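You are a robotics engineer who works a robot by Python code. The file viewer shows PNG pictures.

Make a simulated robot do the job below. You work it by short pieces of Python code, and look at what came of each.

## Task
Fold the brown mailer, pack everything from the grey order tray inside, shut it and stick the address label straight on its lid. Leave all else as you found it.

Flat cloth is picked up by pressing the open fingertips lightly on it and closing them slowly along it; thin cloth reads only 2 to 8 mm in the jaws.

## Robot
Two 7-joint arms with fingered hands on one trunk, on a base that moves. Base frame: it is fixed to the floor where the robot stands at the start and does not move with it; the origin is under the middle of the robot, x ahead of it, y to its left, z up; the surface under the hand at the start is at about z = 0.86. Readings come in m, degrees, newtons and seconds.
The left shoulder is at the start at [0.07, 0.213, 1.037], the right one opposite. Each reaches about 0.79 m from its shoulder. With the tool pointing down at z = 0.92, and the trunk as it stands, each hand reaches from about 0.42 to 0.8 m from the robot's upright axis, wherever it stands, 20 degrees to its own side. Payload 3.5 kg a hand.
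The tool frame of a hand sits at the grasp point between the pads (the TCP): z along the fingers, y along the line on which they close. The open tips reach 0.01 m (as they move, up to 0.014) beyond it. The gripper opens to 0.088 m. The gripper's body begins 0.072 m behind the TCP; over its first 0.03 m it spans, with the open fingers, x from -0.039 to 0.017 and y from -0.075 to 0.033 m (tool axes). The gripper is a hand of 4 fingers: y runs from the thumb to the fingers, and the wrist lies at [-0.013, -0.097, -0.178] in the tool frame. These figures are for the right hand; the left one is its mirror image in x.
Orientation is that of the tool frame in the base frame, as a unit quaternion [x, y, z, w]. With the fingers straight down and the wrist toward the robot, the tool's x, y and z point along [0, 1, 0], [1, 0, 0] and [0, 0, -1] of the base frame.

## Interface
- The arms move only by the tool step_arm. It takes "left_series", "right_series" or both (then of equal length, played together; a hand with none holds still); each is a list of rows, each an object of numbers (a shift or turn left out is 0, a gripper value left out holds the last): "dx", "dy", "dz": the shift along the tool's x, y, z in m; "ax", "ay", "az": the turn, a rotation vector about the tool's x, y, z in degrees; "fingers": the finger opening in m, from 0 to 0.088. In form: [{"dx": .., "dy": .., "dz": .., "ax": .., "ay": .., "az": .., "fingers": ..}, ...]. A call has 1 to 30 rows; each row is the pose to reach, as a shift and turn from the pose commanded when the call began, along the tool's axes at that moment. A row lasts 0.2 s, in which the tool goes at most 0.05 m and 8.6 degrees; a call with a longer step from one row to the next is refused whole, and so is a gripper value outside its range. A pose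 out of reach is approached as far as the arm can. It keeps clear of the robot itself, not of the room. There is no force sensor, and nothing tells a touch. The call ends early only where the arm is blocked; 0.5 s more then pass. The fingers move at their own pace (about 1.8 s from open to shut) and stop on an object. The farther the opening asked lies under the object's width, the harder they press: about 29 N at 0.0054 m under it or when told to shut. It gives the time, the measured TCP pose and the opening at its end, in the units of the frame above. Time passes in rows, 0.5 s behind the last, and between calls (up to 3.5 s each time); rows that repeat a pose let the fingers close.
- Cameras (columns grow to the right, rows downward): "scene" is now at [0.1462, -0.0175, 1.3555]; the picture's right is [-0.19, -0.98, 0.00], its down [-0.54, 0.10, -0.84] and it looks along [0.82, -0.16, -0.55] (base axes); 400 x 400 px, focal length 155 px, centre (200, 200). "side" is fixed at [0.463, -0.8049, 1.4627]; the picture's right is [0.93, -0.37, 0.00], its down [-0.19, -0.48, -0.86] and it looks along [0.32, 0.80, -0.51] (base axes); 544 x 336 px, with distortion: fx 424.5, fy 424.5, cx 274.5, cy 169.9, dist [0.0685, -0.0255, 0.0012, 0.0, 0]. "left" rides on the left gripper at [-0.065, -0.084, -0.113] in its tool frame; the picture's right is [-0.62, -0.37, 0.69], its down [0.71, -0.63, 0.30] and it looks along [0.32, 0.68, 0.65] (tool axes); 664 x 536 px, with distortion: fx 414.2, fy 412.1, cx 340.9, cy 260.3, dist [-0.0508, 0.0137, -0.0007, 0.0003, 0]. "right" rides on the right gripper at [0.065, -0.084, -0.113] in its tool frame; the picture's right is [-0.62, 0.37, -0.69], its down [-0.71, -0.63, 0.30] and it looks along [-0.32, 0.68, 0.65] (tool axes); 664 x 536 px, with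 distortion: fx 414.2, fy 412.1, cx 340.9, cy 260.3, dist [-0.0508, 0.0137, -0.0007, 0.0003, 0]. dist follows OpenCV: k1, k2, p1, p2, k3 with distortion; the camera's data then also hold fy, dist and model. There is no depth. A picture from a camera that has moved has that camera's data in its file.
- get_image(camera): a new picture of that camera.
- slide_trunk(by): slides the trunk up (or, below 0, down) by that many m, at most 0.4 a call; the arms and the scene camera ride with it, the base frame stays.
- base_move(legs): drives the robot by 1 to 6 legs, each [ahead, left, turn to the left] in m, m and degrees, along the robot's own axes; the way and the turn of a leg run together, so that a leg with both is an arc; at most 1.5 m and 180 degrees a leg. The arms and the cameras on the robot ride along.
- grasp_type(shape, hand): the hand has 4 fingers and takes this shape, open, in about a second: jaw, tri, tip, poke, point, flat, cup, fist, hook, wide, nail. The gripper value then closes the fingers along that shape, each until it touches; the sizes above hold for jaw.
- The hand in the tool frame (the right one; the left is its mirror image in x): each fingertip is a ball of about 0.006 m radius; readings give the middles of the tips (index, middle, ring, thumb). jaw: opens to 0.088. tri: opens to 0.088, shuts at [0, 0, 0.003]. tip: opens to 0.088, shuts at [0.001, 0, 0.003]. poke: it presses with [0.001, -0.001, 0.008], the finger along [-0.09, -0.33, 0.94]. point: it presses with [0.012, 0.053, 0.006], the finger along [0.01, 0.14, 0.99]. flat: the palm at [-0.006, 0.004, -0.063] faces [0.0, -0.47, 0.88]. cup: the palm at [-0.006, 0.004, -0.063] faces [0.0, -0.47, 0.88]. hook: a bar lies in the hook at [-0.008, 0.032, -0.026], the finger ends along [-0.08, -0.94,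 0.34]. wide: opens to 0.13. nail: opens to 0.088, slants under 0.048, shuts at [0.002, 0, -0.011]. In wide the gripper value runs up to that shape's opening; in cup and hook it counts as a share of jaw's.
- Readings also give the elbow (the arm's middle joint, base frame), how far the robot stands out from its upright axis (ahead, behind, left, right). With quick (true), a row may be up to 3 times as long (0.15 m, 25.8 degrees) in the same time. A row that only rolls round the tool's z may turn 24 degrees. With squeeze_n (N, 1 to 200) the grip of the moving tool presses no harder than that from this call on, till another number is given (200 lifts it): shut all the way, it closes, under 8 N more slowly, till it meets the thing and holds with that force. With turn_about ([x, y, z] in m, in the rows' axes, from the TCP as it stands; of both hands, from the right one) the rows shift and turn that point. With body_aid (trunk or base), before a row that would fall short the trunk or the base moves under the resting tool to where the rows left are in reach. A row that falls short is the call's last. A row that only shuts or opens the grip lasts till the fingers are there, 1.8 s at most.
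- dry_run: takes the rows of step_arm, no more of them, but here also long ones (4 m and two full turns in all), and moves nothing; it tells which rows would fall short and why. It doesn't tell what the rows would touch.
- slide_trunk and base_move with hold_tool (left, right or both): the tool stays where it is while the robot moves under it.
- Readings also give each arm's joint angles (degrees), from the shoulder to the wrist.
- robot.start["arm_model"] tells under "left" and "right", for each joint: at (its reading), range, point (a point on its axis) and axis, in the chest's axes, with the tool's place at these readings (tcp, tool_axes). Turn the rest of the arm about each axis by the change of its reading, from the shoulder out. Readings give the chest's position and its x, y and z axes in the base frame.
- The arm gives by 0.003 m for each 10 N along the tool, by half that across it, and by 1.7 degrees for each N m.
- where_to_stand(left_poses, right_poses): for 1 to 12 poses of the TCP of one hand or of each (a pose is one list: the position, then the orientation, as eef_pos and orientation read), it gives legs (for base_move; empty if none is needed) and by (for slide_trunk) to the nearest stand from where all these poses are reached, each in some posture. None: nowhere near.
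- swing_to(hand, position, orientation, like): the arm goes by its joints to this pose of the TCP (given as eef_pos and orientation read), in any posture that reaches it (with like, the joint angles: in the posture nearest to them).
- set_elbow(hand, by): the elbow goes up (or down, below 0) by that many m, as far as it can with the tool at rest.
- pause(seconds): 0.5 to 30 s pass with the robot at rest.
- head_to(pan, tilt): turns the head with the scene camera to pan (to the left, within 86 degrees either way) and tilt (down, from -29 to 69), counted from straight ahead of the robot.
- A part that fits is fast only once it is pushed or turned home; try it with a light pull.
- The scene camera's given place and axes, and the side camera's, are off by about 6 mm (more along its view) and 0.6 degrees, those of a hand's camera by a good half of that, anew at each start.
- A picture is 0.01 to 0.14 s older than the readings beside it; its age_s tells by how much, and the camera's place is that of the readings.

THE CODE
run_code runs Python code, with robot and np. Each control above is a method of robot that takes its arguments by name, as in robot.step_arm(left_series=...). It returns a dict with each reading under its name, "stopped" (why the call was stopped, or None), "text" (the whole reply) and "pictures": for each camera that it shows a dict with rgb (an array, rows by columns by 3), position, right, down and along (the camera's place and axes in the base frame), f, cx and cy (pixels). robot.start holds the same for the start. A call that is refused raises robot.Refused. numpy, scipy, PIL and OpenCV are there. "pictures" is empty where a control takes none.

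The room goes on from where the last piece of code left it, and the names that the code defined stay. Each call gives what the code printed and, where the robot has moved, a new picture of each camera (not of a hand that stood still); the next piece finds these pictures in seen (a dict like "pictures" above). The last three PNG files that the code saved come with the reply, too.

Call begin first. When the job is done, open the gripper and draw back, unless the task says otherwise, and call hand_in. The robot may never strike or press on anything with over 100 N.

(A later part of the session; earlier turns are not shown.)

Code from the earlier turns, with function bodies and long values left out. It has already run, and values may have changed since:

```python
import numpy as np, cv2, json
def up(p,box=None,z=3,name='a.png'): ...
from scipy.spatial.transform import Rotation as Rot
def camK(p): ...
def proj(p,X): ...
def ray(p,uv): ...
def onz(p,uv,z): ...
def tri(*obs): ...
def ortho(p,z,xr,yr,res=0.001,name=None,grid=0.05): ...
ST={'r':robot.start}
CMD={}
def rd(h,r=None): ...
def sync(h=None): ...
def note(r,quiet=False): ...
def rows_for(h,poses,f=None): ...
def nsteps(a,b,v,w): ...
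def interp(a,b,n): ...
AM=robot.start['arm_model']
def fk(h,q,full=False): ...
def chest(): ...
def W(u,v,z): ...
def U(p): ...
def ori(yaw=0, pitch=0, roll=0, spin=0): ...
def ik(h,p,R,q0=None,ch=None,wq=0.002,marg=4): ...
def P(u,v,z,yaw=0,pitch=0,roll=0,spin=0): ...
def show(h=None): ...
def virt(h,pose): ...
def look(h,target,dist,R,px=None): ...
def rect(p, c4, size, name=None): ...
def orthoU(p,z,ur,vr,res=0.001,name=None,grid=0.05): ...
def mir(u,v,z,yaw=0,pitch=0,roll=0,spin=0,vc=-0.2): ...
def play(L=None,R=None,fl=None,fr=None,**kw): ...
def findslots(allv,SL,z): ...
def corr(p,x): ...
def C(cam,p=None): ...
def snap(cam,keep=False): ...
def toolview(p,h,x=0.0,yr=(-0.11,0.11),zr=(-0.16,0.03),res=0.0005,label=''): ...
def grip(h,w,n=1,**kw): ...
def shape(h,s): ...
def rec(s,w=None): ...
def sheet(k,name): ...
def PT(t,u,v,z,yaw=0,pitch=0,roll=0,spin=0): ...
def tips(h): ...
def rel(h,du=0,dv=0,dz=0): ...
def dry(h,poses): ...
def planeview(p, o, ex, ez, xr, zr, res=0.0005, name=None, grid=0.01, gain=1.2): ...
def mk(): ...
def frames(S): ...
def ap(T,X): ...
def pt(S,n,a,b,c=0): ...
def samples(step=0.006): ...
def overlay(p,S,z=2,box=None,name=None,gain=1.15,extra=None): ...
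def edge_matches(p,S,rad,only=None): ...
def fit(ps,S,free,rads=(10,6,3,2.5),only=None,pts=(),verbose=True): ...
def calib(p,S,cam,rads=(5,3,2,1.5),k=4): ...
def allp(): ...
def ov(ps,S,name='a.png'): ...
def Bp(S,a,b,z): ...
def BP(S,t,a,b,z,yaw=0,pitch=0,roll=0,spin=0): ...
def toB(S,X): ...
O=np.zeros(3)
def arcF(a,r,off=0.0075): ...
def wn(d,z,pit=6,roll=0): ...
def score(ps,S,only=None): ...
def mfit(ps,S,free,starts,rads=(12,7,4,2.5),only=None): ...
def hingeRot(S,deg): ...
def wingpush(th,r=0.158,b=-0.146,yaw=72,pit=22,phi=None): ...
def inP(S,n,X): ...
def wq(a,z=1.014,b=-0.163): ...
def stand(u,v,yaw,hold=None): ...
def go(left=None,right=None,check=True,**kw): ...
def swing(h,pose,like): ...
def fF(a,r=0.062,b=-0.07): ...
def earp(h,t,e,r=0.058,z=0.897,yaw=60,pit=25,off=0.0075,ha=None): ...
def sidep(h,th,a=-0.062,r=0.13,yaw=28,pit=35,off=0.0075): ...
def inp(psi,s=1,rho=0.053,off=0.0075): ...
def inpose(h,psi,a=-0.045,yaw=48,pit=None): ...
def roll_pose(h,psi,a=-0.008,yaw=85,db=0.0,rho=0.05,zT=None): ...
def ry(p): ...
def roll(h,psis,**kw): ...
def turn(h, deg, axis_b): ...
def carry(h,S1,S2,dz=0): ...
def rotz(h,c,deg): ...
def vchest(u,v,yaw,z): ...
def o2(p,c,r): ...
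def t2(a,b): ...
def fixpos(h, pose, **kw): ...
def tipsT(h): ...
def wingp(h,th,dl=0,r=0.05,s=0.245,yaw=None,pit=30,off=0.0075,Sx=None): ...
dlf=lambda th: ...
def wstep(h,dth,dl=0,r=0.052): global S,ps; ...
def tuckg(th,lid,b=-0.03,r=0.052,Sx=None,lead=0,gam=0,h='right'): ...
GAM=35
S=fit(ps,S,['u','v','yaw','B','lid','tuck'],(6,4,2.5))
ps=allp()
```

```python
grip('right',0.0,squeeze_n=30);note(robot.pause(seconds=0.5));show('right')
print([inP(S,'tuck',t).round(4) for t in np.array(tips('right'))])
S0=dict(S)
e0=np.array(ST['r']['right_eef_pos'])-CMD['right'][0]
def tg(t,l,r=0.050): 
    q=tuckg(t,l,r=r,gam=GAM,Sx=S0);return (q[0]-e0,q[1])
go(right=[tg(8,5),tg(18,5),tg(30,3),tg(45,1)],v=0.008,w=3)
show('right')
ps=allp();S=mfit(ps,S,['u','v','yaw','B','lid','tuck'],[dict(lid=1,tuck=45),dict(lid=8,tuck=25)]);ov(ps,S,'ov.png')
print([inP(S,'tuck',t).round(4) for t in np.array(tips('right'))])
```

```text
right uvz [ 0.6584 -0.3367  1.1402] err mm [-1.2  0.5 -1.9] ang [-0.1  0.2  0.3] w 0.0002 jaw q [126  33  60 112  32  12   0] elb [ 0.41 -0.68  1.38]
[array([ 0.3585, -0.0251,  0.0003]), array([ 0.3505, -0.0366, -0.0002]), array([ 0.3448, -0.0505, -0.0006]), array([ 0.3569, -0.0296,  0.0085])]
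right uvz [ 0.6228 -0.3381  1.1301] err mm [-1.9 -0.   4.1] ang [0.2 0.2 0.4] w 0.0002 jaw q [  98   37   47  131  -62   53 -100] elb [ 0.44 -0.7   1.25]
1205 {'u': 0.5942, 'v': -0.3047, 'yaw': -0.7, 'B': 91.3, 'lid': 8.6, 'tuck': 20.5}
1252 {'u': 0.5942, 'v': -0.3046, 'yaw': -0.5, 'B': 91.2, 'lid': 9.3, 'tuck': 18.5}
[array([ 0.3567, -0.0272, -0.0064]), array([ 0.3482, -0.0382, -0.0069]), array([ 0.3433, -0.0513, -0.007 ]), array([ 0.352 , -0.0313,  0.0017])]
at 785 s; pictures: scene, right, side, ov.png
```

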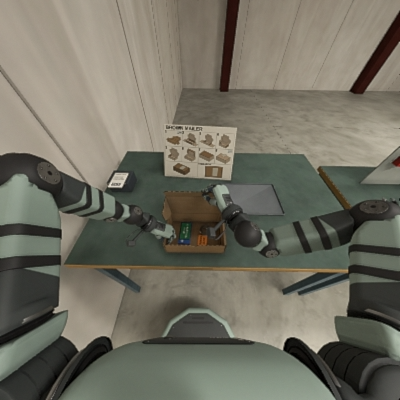

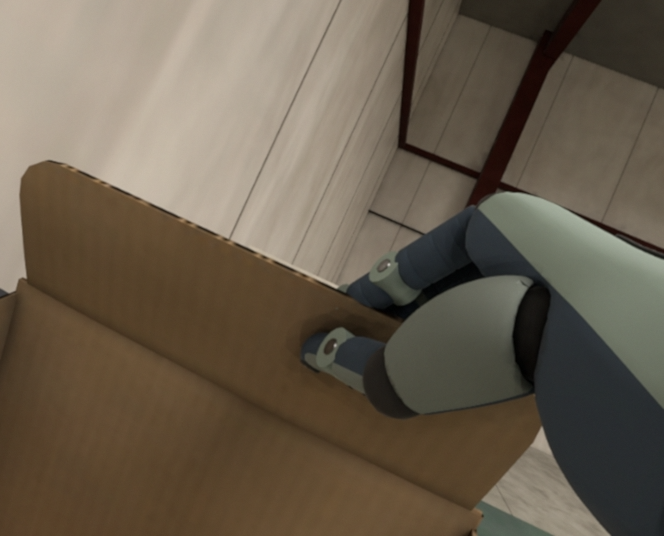

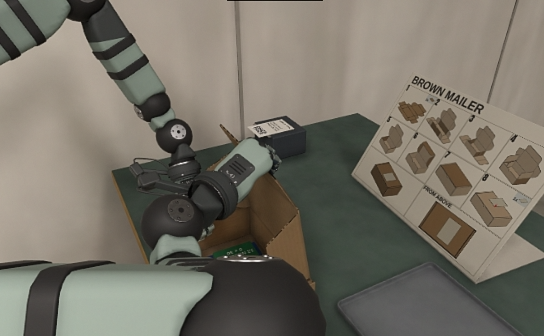

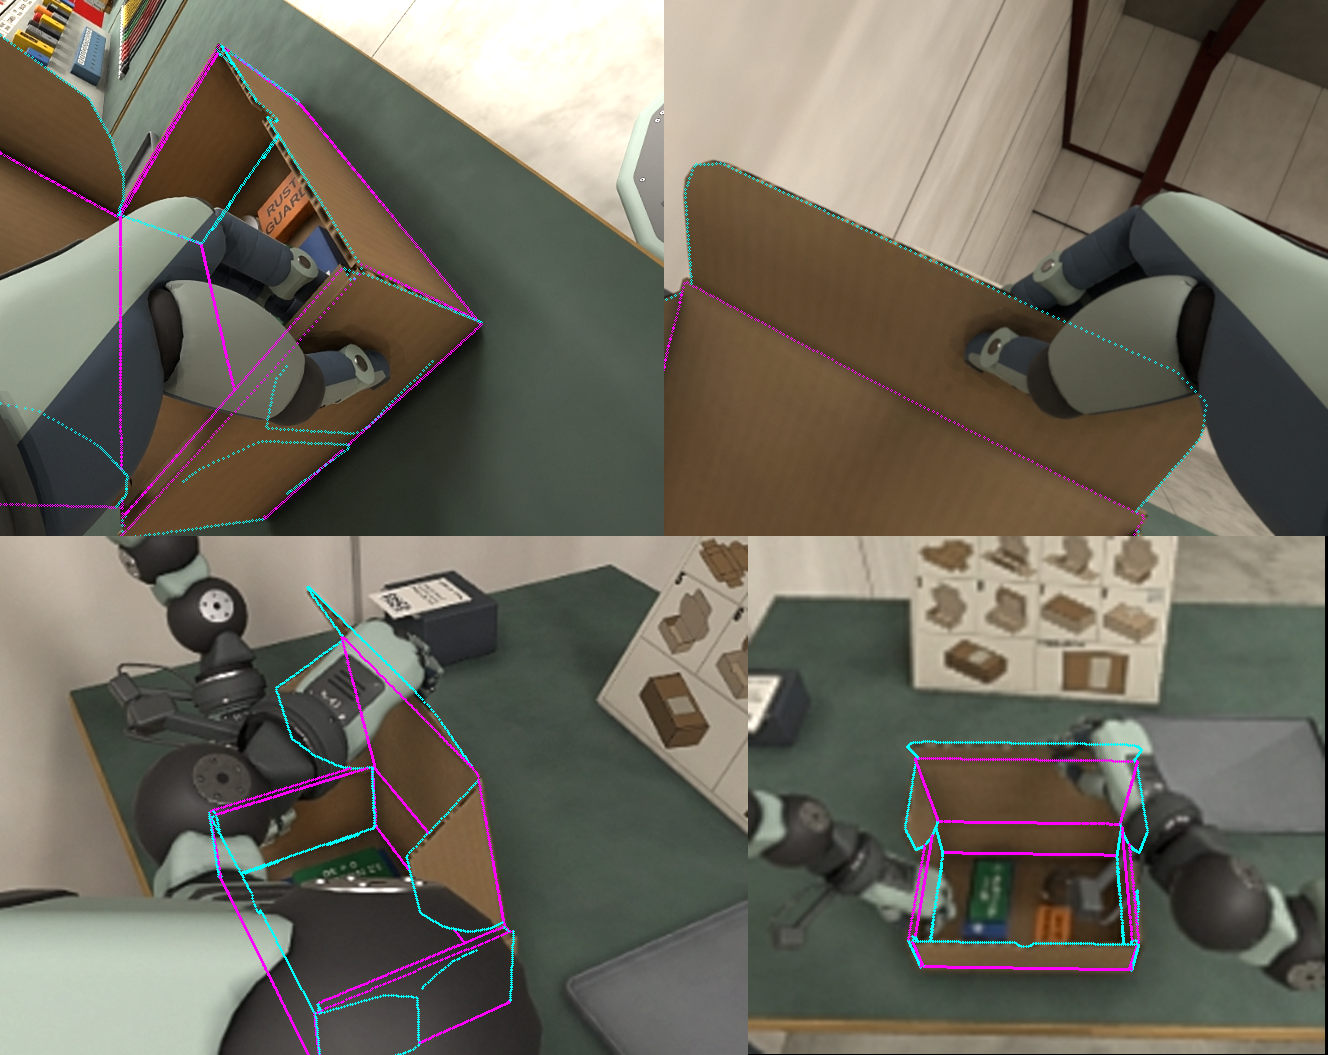

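```python
go(right=[tg(55,3),tg(65,3)],v=0.005,w=2.5)
show('right')
ps=allp();S=mfit(ps,S,['u','v','yaw','B','lid','tuck'],[dict(lid=3,tuck=60),dict(lid=8,tuck=45),dict(lid=14,tuck=25)]);ov(ps,S,'ov.png')
print([inP(S,'tuck',t).round(4) for t in np.array(tips('right'))])
```

```text
right uvz [ 0.607  -0.3388  1.1122] err mm [-1.9 -0.8  3.7] ang [ 0.2 -0.6  0.2] w 0.0002 jaw q [  68   36   60  122  -81   22 -136] elb [ 0.42 -0.69  1.12]
1373 {'u': 0.594, 'v': -0.3056, 'yaw': -0.3, 'B': 89.9, 'lid': 10.0, 'tuck': 49.4}
1374 {'u': 0.594, 'v': -0.3056, 'yaw': -0.3, 'B': 89.9, 'lid': 10.0, 'tuck': 49.5}
1372 {'u': 0.594, 'v': -0.3056, 'yaw': -0.3, 'B': 89.9, 'lid': 10.0, 'tuck': 49.5}
[array([ 0.3553, -0.027 , -0.0056]), array([ 0.3463, -0.0381, -0.0066]), array([ 0.3403, -0.0514, -0.0067]), array([ 0.3534, -0.0302,  0.0033])]
at 787 s; pictures: scene, right, side, ov.png
```

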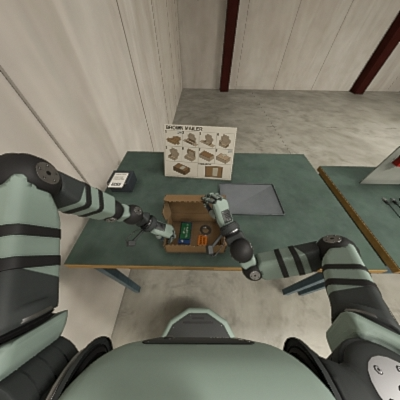

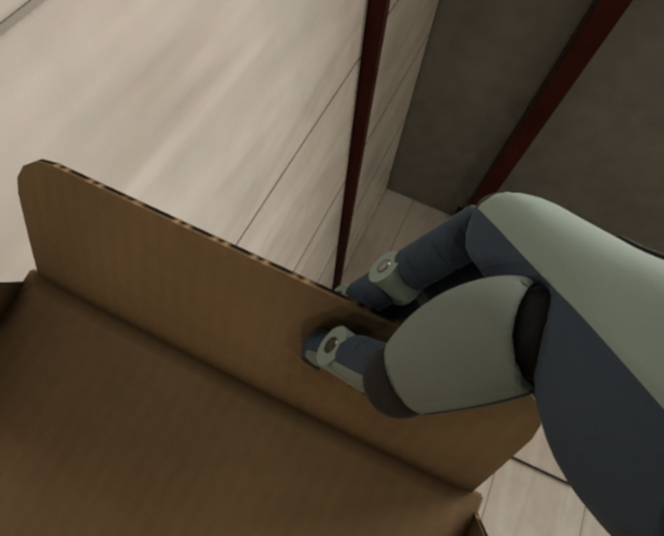

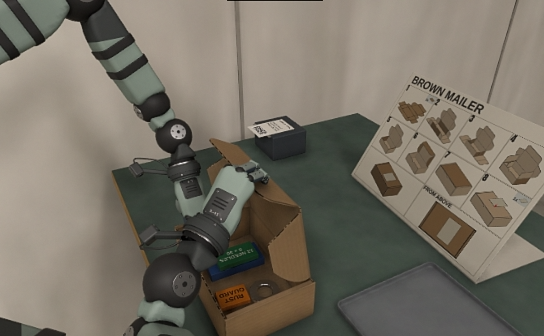

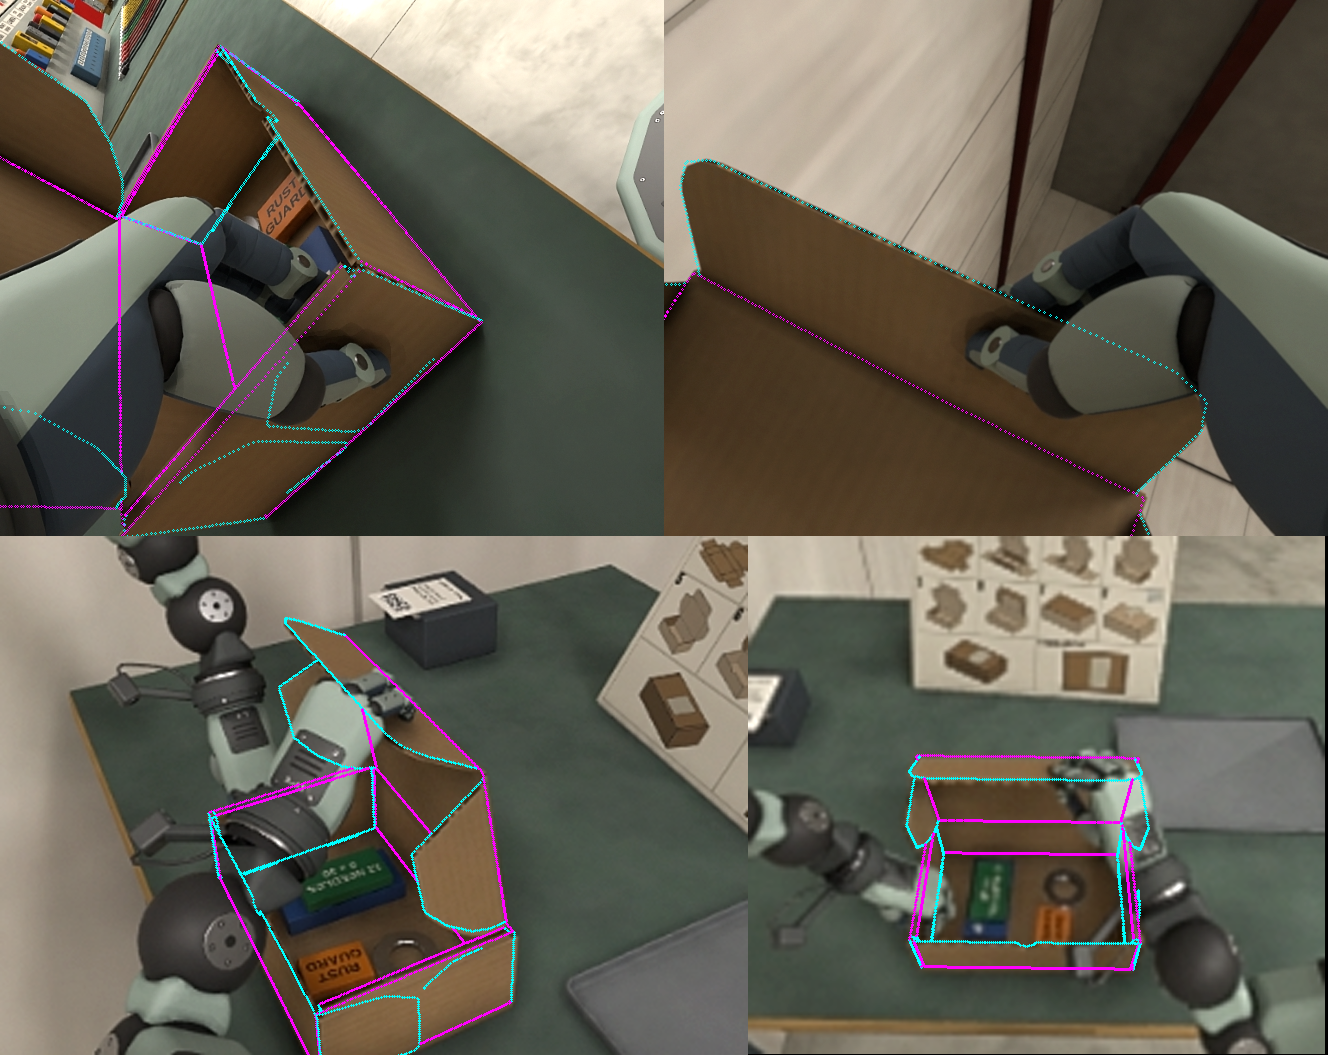

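```python
def tg2(t,l,hp,r=0.047):
    q=tuckg(t,l,r=r,gam=GAM,Sx=S0,lead=hp-(S0['B']-90+l+t));return (q[0]-e0-np.array([0,0,0.004]),q[1])
def wristB(h,q):
    return toB(S,U(q[0]+q[1].apply([-0.013 if h=='right' else 0.013,-0.097,-0.178])))
wp=[tg2(68,0,72),tg2(80,-7,75),tg2(90,-11,78)]
print([wristB('right',q).round(3) for q in wp+[tg2(106,-16,83)]])
dry('right',wp+[tg2(106,-16,83)])
go(right=wp,v=0.006,w=2.5)
show('right');show('left')
ps=allp();S=mfit(ps,S,['u','v','yaw','B','lid','tuck'],[dict(lid=-7,tuck=88,B=87),dict(lid=-2,tuck=80,B=87)]);ov(ps,S,'ov.png')
print([inP(S,'tuck',t).round(4) for t in np.array(tips('right'))])
```

```text
[array([-0.135, -0.146,  1.054]), array([-0.115, -0.145,  1.041]), array([-0.102, -0.145,  1.027]), array([-0.083, -0.145,  1.002])]
every row is in reach
right fingertips at the last pose, as now bent (base frame): [[0.693, -0.255, 1.084], [0.702, -0.265, 1.082], [0.71, -0.279, 1.08], [0.692, -0.259, 1.075]]
right uvz [ 0.6466 -0.3387  1.0959] err mm [-0.1 -0.6  2.9] ang [ 0.1 -0.7 -0.1] w 0.0002 jaw q [  58   35   72  106  -73    9 -131] elb [ 0.4  -0.68  1.09]
left uvz [ 0.5448 -0.1864  0.9065] err mm [-1.6 -1.1  1.5] ang [-0.1  0.  -0.2] w 0.0 jaw q [118  17   5 105 -25 -20 -96] elb [ 0.45 -0.02  1.35]
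1481 {'u': 0.5932, 'v': -0.306, 'yaw': -0.2, 'B': 85.3, 'lid': -0.3, 'tuck': 88.3}
1476 {'u': 0.5932, 'v': -0.3061, 'yaw': -0.2, 'B': 85.3, 'lid': -0.4, 'tuck': 88.3}
[array([ 0.3538, -0.0268, -0.0038]), array([ 0.3441, -0.0386, -0.0047]), array([ 0.3378, -0.0522, -0.0053]), array([ 0.3515, -0.0317,  0.0043])]
at 789 s; pictures: scene, right, side, ov.png
```

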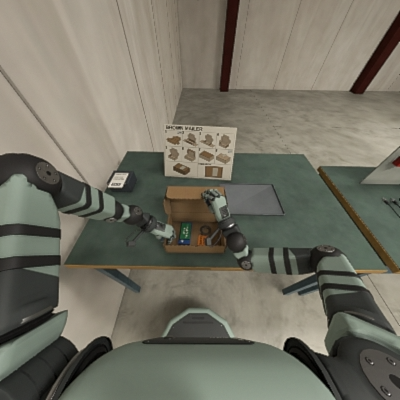

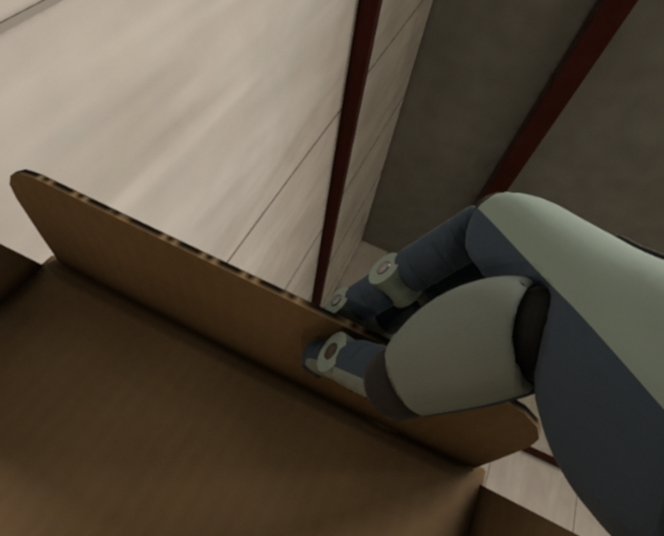

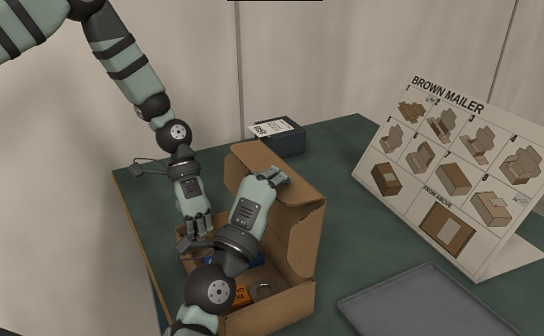

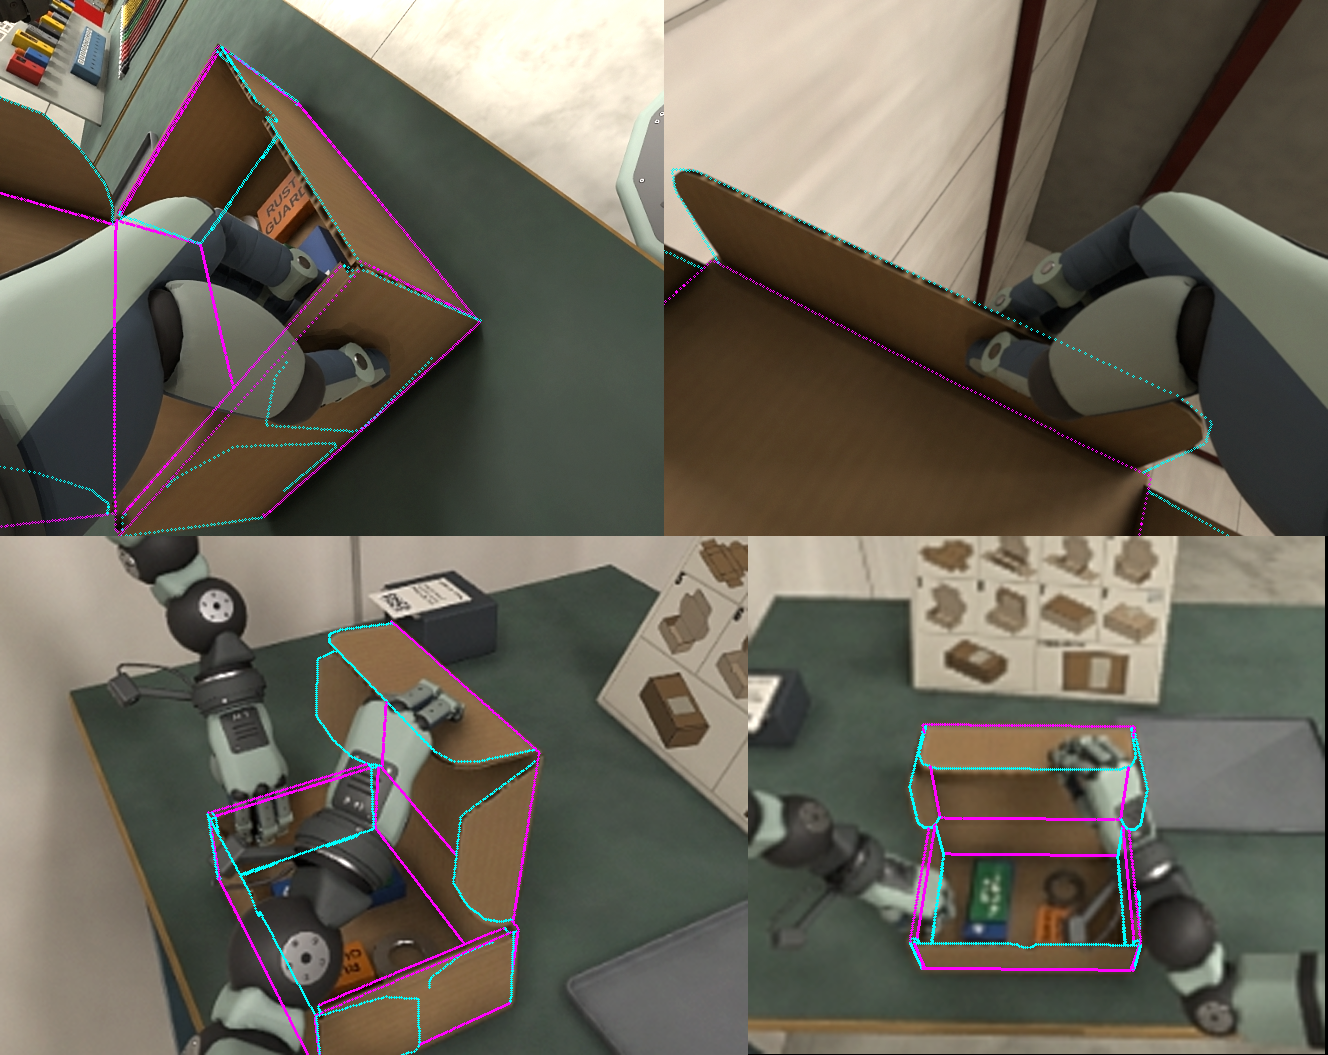

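```python
go(right=[tg2(98,-13,81),tg2(106,-16,83)],v=0.006,w=2.5)
show('right')
ps=allp();S=mfit(ps,S,['u','v','yaw','B','lid','tuck'],[dict(lid=-5,tuck=104)]);ov(ps,S,'ov.png')
print([inP(S,'tuck',t).round(4) for t in np.array(tips('right'))])
```

```text
right uvz [ 0.6594 -0.3367  1.0869] err mm [0.3 1.4 5.8] ang [-0.2 -1.3 -0.3] w 0.0002 jaw q [  54   32   76   98  -72    2 -129] elb [ 0.4  -0.67  1.08]
1544 {'u': 0.5932, 'v': -0.3057, 'yaw': -0.2, 'B': 82.8, 'lid': -2.1, 'tuck': 103.4}
[array([ 0.3543, -0.0252, -0.0046]), array([ 0.3447, -0.037 , -0.0054]), array([ 0.337 , -0.0514, -0.0062]), array([ 0.3526, -0.0311,  0.0042])]
at 790 s; pictures: scene, right, side, ov.png
```

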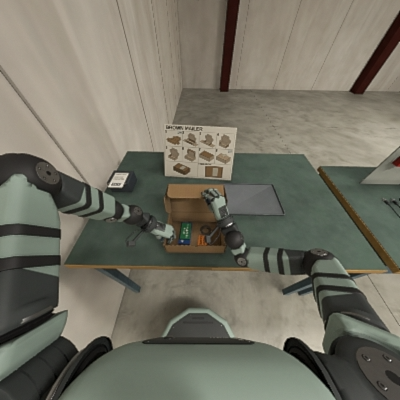

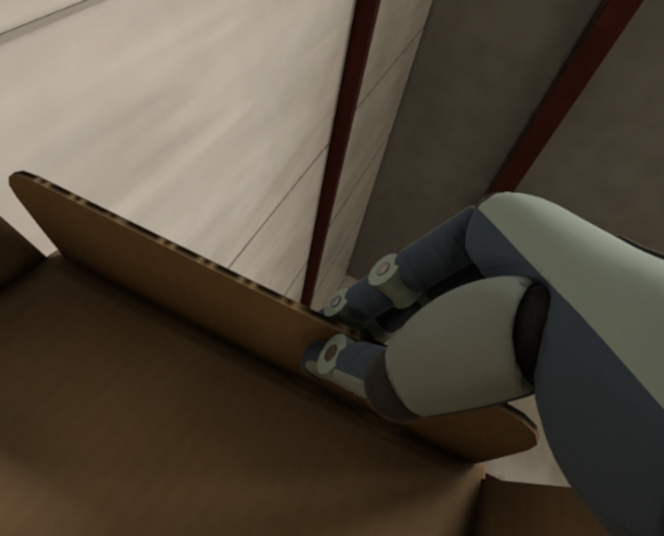

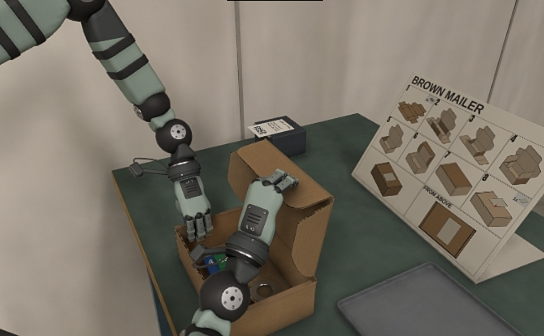

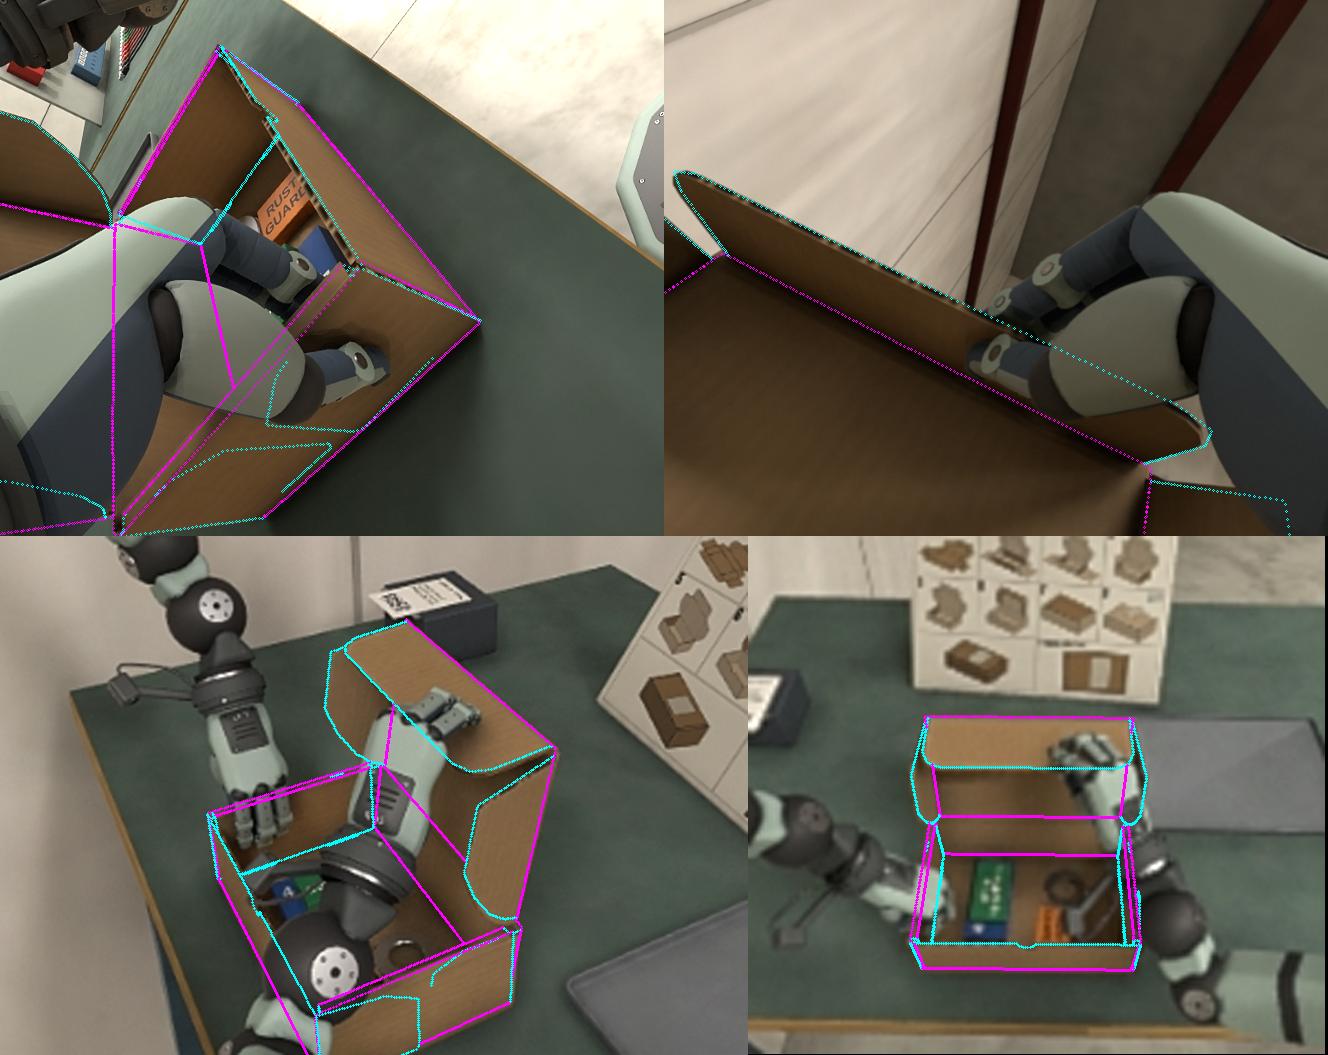

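```python
def tg3(t,l,hp,r=0.046):
    q=tuckg(t,l,r=r,gam=GAM,Sx=S0,lead=hp-(S0['B']-90+l+t));return (q[0]-e0,q[1])
go(right=[tg2(95,-10,80),tg3(82,-2,76),tg3(70,4,72)],v=0.006,w=2.5)
show('right')
grip('right',0.035)
p_,R_=CMD['right']
go(right=(p_+R_.apply([0,0,-0.06]),R_),v=0.012)
ps=allp();S=mfit(ps,S,['u','v','yaw','B','lid','tuck','wL','wR'],[dict(lid=3,tuck=68,B=89),dict(lid=3,tuck=60,B=86)]);ov(ps,S,'ov.png')
```

```text
right uvz [ 0.61   -0.3371  1.1012] err mm [ 1.3  0.9 -1. ] ang [-0.3  0.2  0.2] w 0.0002 jaw q [  55   39   74  121  -71   16 -139] elb [ 0.39 -0.69  1.09]
1649 {'u': 0.5932, 'v': -0.3055, 'yaw': -0.4, 'B': 86.6, 'lid': 6.6, 'tuck': 66.9, 'wL': 82.9, 'wR': 79.2}
1607 {'u': 0.5932, 'v': -0.3055, 'yaw': -0.4, 'B': 86.8, 'lid': 6.2, 'tuck': 36.1, 'wL': 82.7, 'wR': 79.5}
at 796 s; pictures: scene, right, side, ov.png
```

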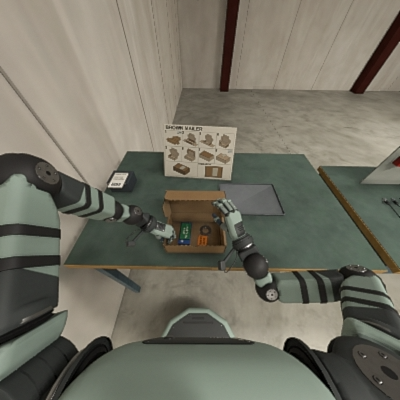

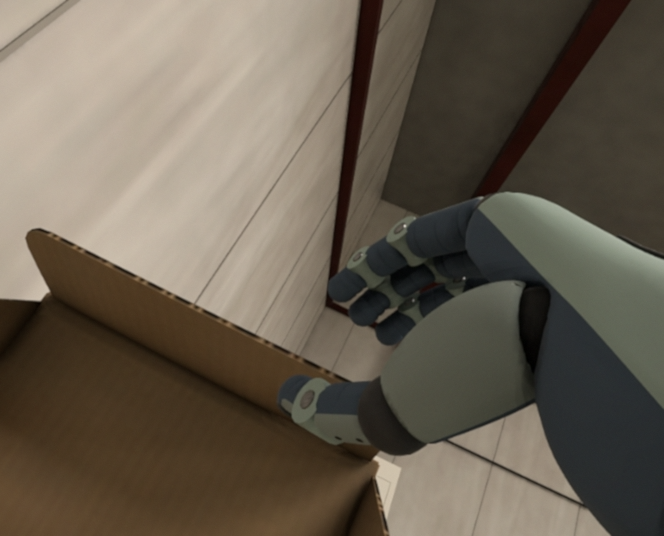

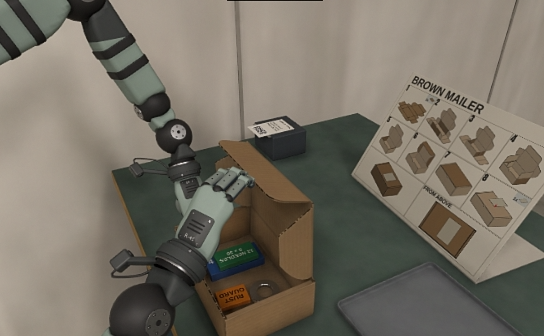

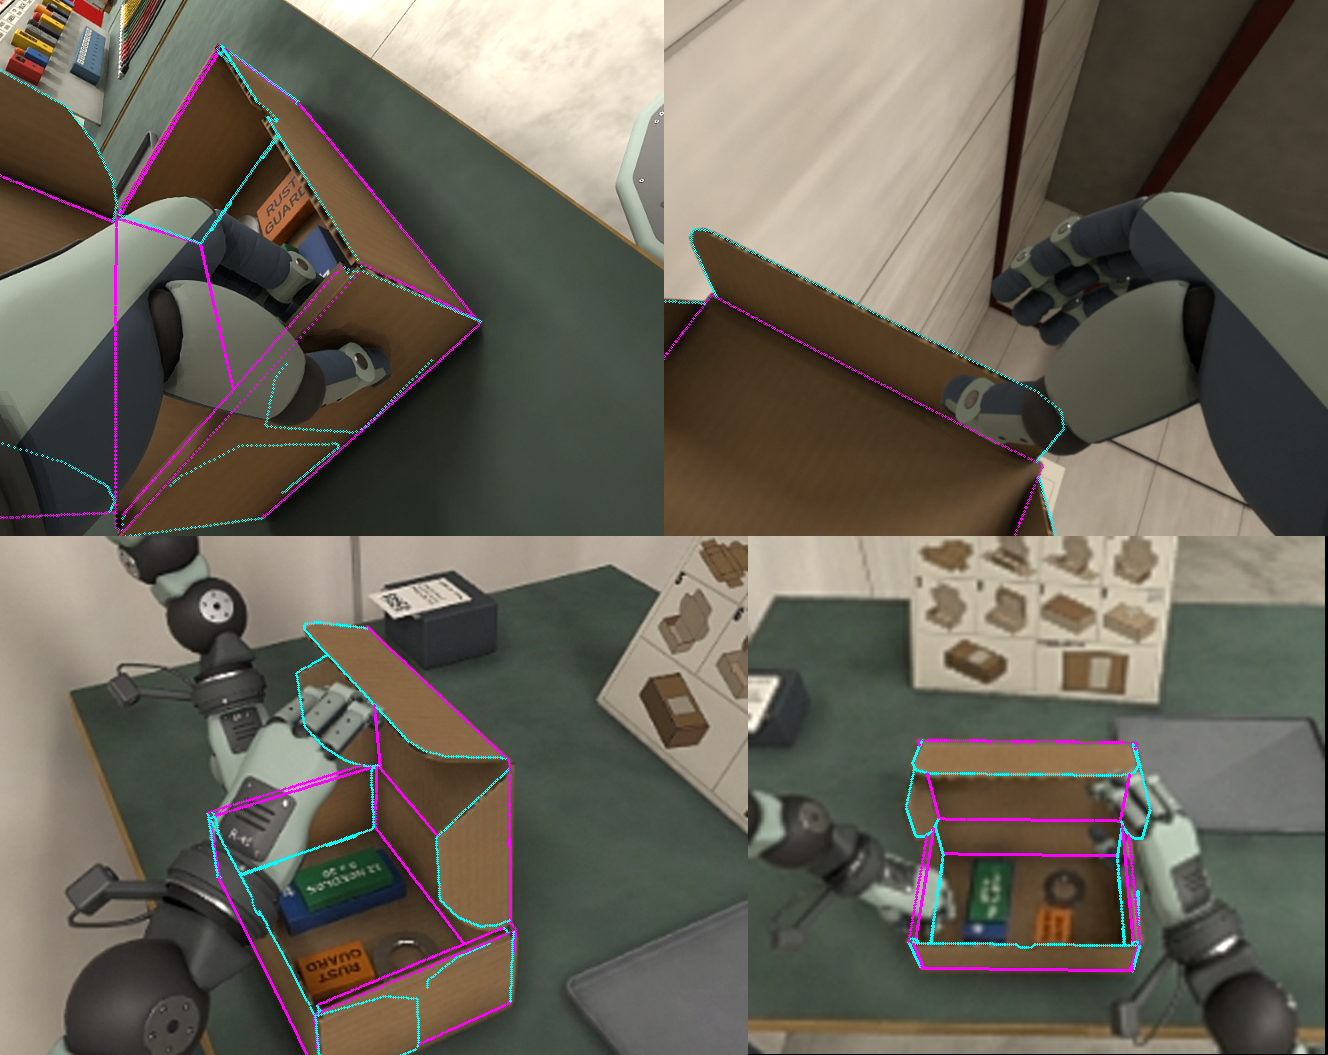

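```python
go(right=[BP(S,O,-0.03,-0.19,1.11,55,45),BP(S,O,0.0,-0.27,1.08,50,10)],v=0.025,w=5)
show('right')
grip('left',0.035)
go(left=[BP(S,O,-0.05,0.121,0.97,-90),BP(S,O,-0.05,0.20,1.03,-90),BP(S,O,0.0,0.21,1.08,-85)],v=0.02)
stand(0.10,-0.32,-12,hold='both')
show('left');show('right')
ps=allp();S=fit(ps,S,['u','v','yaw','B','lid','tuck','wL','wR'],(6,4,2.5));ov(ps,S,'ov.png')
```

```text
right uvz [ 0.5916 -0.5751  1.0795] err mm [ 0.1  0.4 -0.5] ang [0.3 0.  0.1] w 0.0355 jaw q [102  77  87 114  50 -14 -94] elb [ 0.28 -0.81  1.25]
stand [ 0.0967 -0.3197] -12.1 [0.583, 0.265, 0.492, 0.5]
left uvz [ 0.5934 -0.0952  1.0807] err mm [0. 0. 0.] ang [0. 0. 0.] w 0.0359 jaw q [155  35 -19 104 -23 -48 -90] elb [0.37 0.02 1.44]
right uvz [ 0.5913 -0.5749  1.0795] err mm [0. 0. 0.] ang [0. 0. 0.] w 0.0355 jaw q [ 99  54  88  99  47 -16 -97] elb [ 0.26 -0.8   1.27]
{'u': 0.5936, 'v': -0.3056, 'yaw': -0.1, 'B': 87.4, 'lid': 5.0, 'tuck': 68.1, 'wL': 83.1, 'wR': 81.5} n 2233 med 0.63
at 810 s; pictures: scene, right, left, side, ov.png
```

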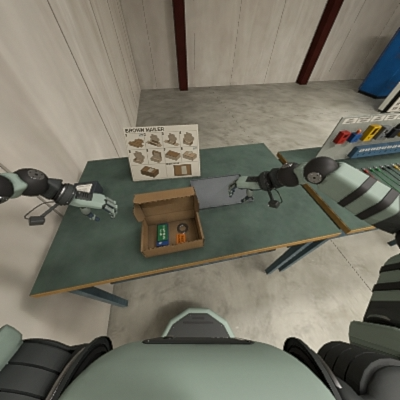

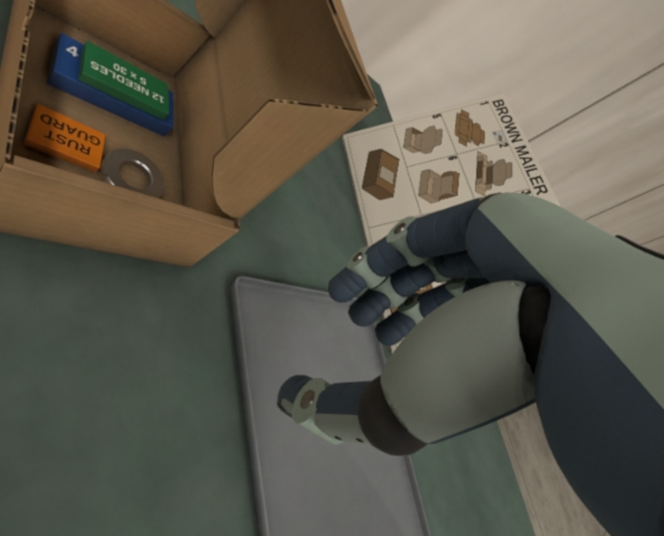

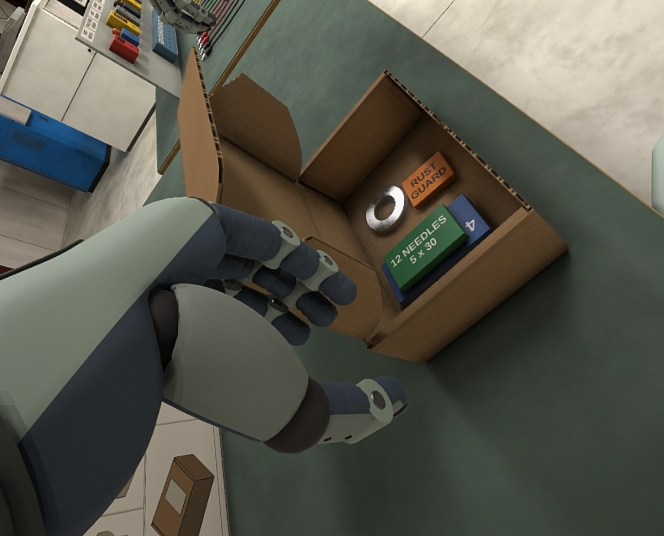

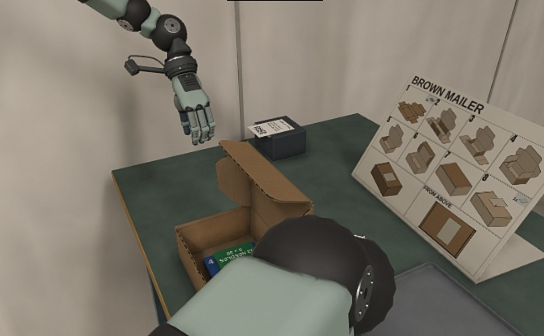

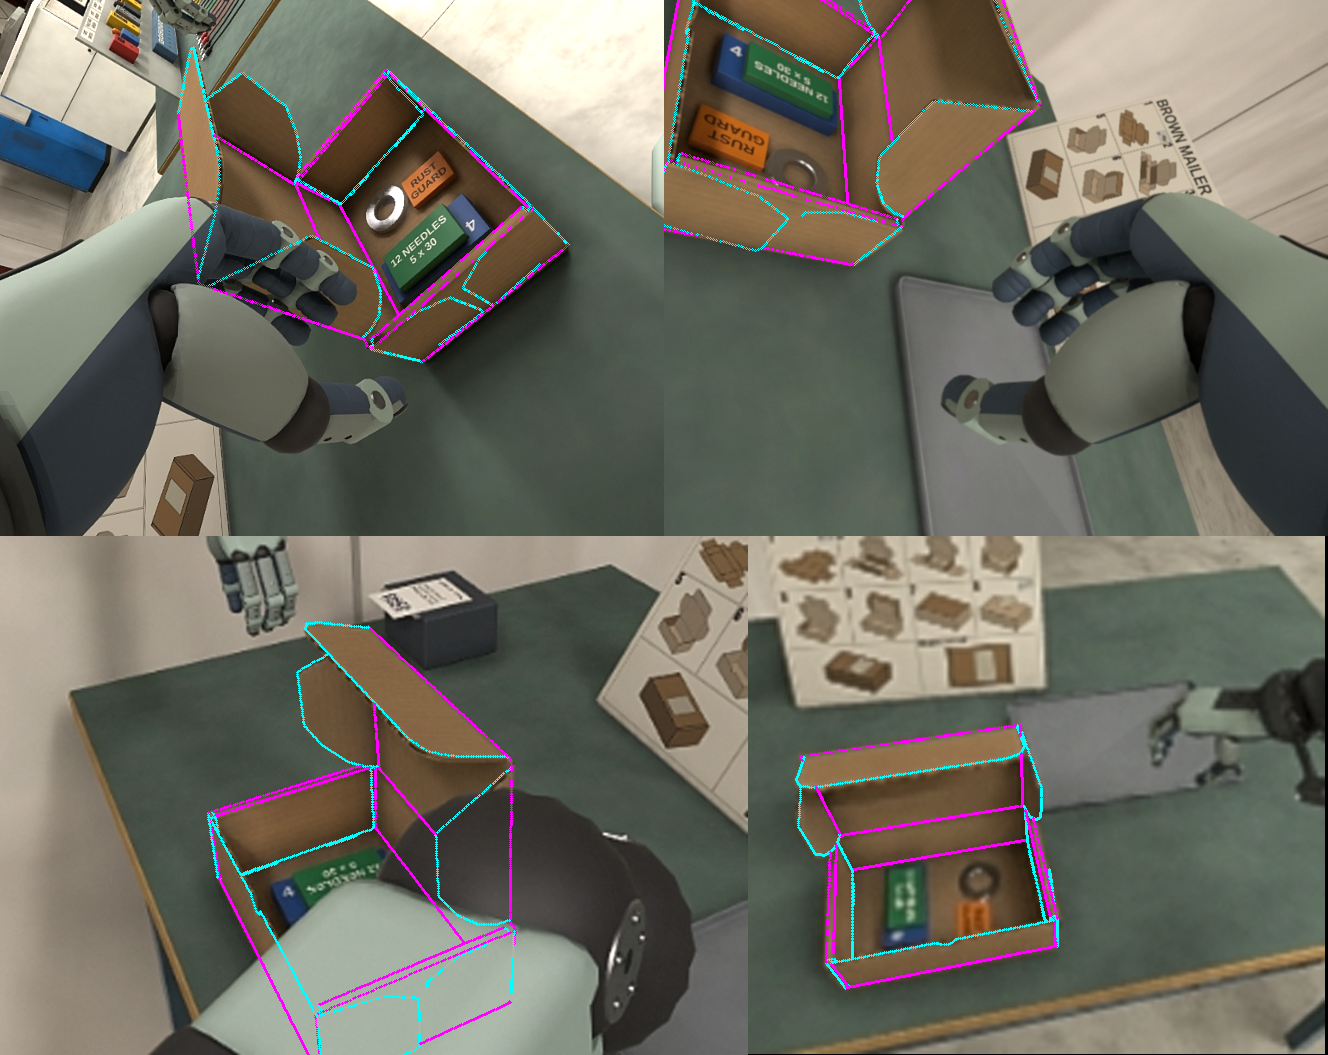

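```python
grip('left',0.02)
LV=np.array([-0.004,0,0.003])
def lidL(lean,s=0.287,b=0.062,off=0.009,B=None):
    s2=dict(S);s2['B']=S['B'] if B is None else B;s2['lid']=lean-(s2['B']-90)
    return PT(LV,*pt(s2,'lid',s,b,-off),-88+S['yaw'],0)
wp=[BP(S,O,0.11,0.20,1.09,-88),BP(S,O,0.115,0.065,1.075,-88),lidL(2,off=0.02)]
arc=[lidL(l,s,B=B) for l,s,B in ((2,0.288,88),(10,0.287,89),(20,0.286,90),(30,0.285,91))]
dry('left',wp+arc+[lidL(50,0.283,B=91)])
go(left=wp,v=0.025)
go(left=arc,v=0.008)
show('left')
ps=allp();S=mfit(ps,S,['u','v','yaw','B','lid','wL','wR'],[dict(lid=29,B=91,wL=87,wR=87),dict(lid=25,B=91)]);ov(ps,S,'ov.png')
```

```text
every row is in reach
left fingertips at the last pose, as now bent (base frame): [[0.603, -0.195, 1.026], [0.617, -0.193, 1.026], [0.631, -0.192, 1.029], [0.604, -0.163, 1.027]]
left uvz [ 0.6174 -0.2469  1.0616] err mm [-0.3 -3.3  4.7] ang [-0.2 -0.2  0.1] w 0.0207 jaw q [141  25   4 103 -19 -34 -78] elb [ 0.42 -0.05  1.43]
1354 {'u': 0.5928, 'v': -0.3064, 'yaw': -0.2, 'B': 90.3, 'lid': 27.7, 'wL': 83.8, 'wR': 89.6}
1355 {'u': 0.5927, 'v': -0.3063, 'yaw': -0.2, 'B': 90.2, 'lid': 27.8, 'wL': 83.8, 'wR': 89.3}
at 818 s; pictures: scene, left, side, ov.png
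```

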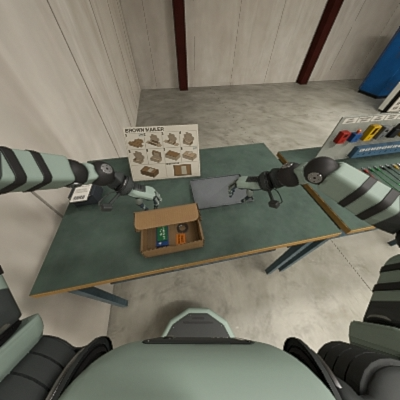

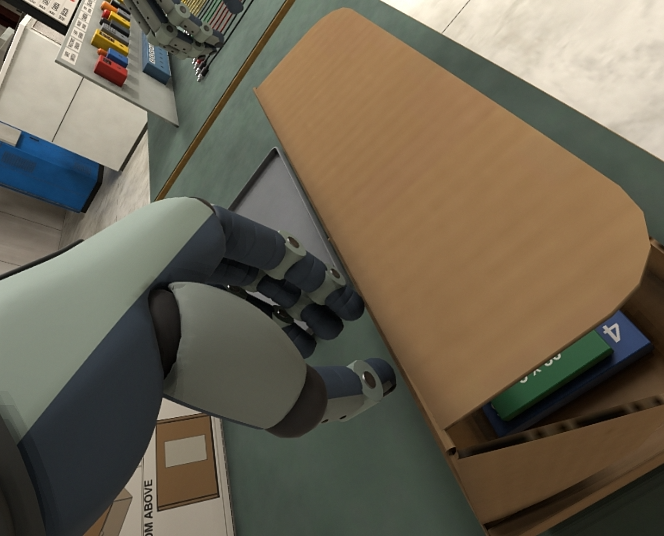

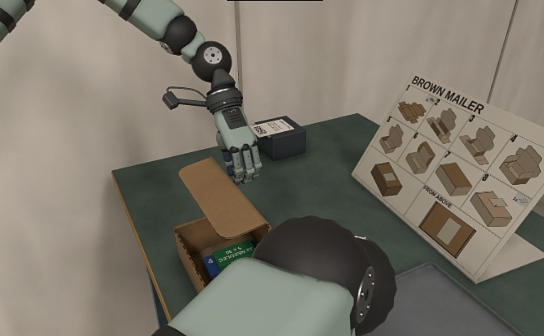

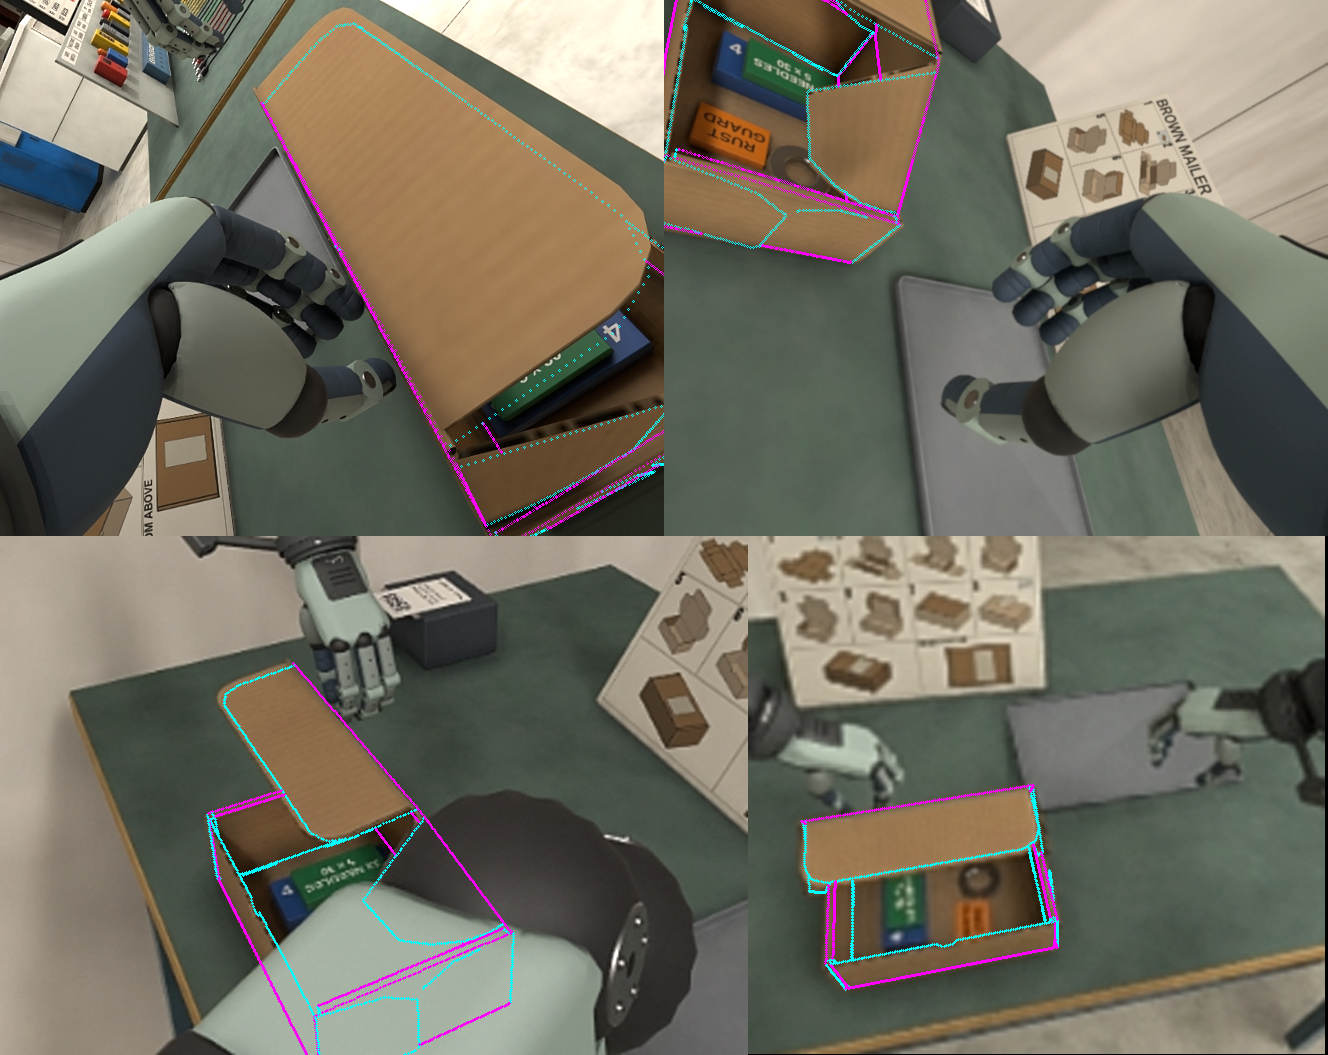

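```python
S1=mfit(ps,S,['u','v','z','yaw','rx','ry','B','lid','tuck','wL','wR'],[{},dict(ry=-3,z=0.865,lid=25),dict(ry=-2,z=0.864,tuck=64)]);ov(ps,S1,'ov.png')
print([inP(S1,'lid',t).round(4) for t in np.array(tips('left'))])
up(ps[0],(420,340,664,536),4,'a.png');up(ps[1],(0,100,300,290),4,'b.png')
```

```text
1367 {'u': 0.5934, 'v': -0.3063, 'z': 0.862, 'yaw': -0.2, 'rx': -0.2, 'ry': -1.9, 'B': 90.5, 'lid': 25.6, 'tuck': 73.5, 'wL': 83.8, 'wR': 82.5}
1372 {'u': 0.5941, 'v': -0.3066, 'z': 0.8626, 'yaw': 0.2, 'rx': 0.2, 'ry': -2.7, 'B': 90.8, 'lid': 24.9, 'tuck': 67.9, 'wL': 81.3, 'wR': 84.5}
1374 {'u': 0.5941, 'v': -0.3066, 'z': 0.8625, 'yaw': 0.2, 'rx': 0.2, 'ry': -2.7, 'B': 90.8, 'lid': 24.9, 'tuck': 67.6, 'wL': 81.5, 'wR': 84.3}
[array([ 0.283 ,  0.0454, -0.0077]), array([ 0.277 ,  0.0442, -0.0196]), array([ 0.2728,  0.0435, -0.0336]), array([ 0.2827,  0.0765, -0.0119])]
at 818 s; pictures: ov.png, a.png, b.png
```

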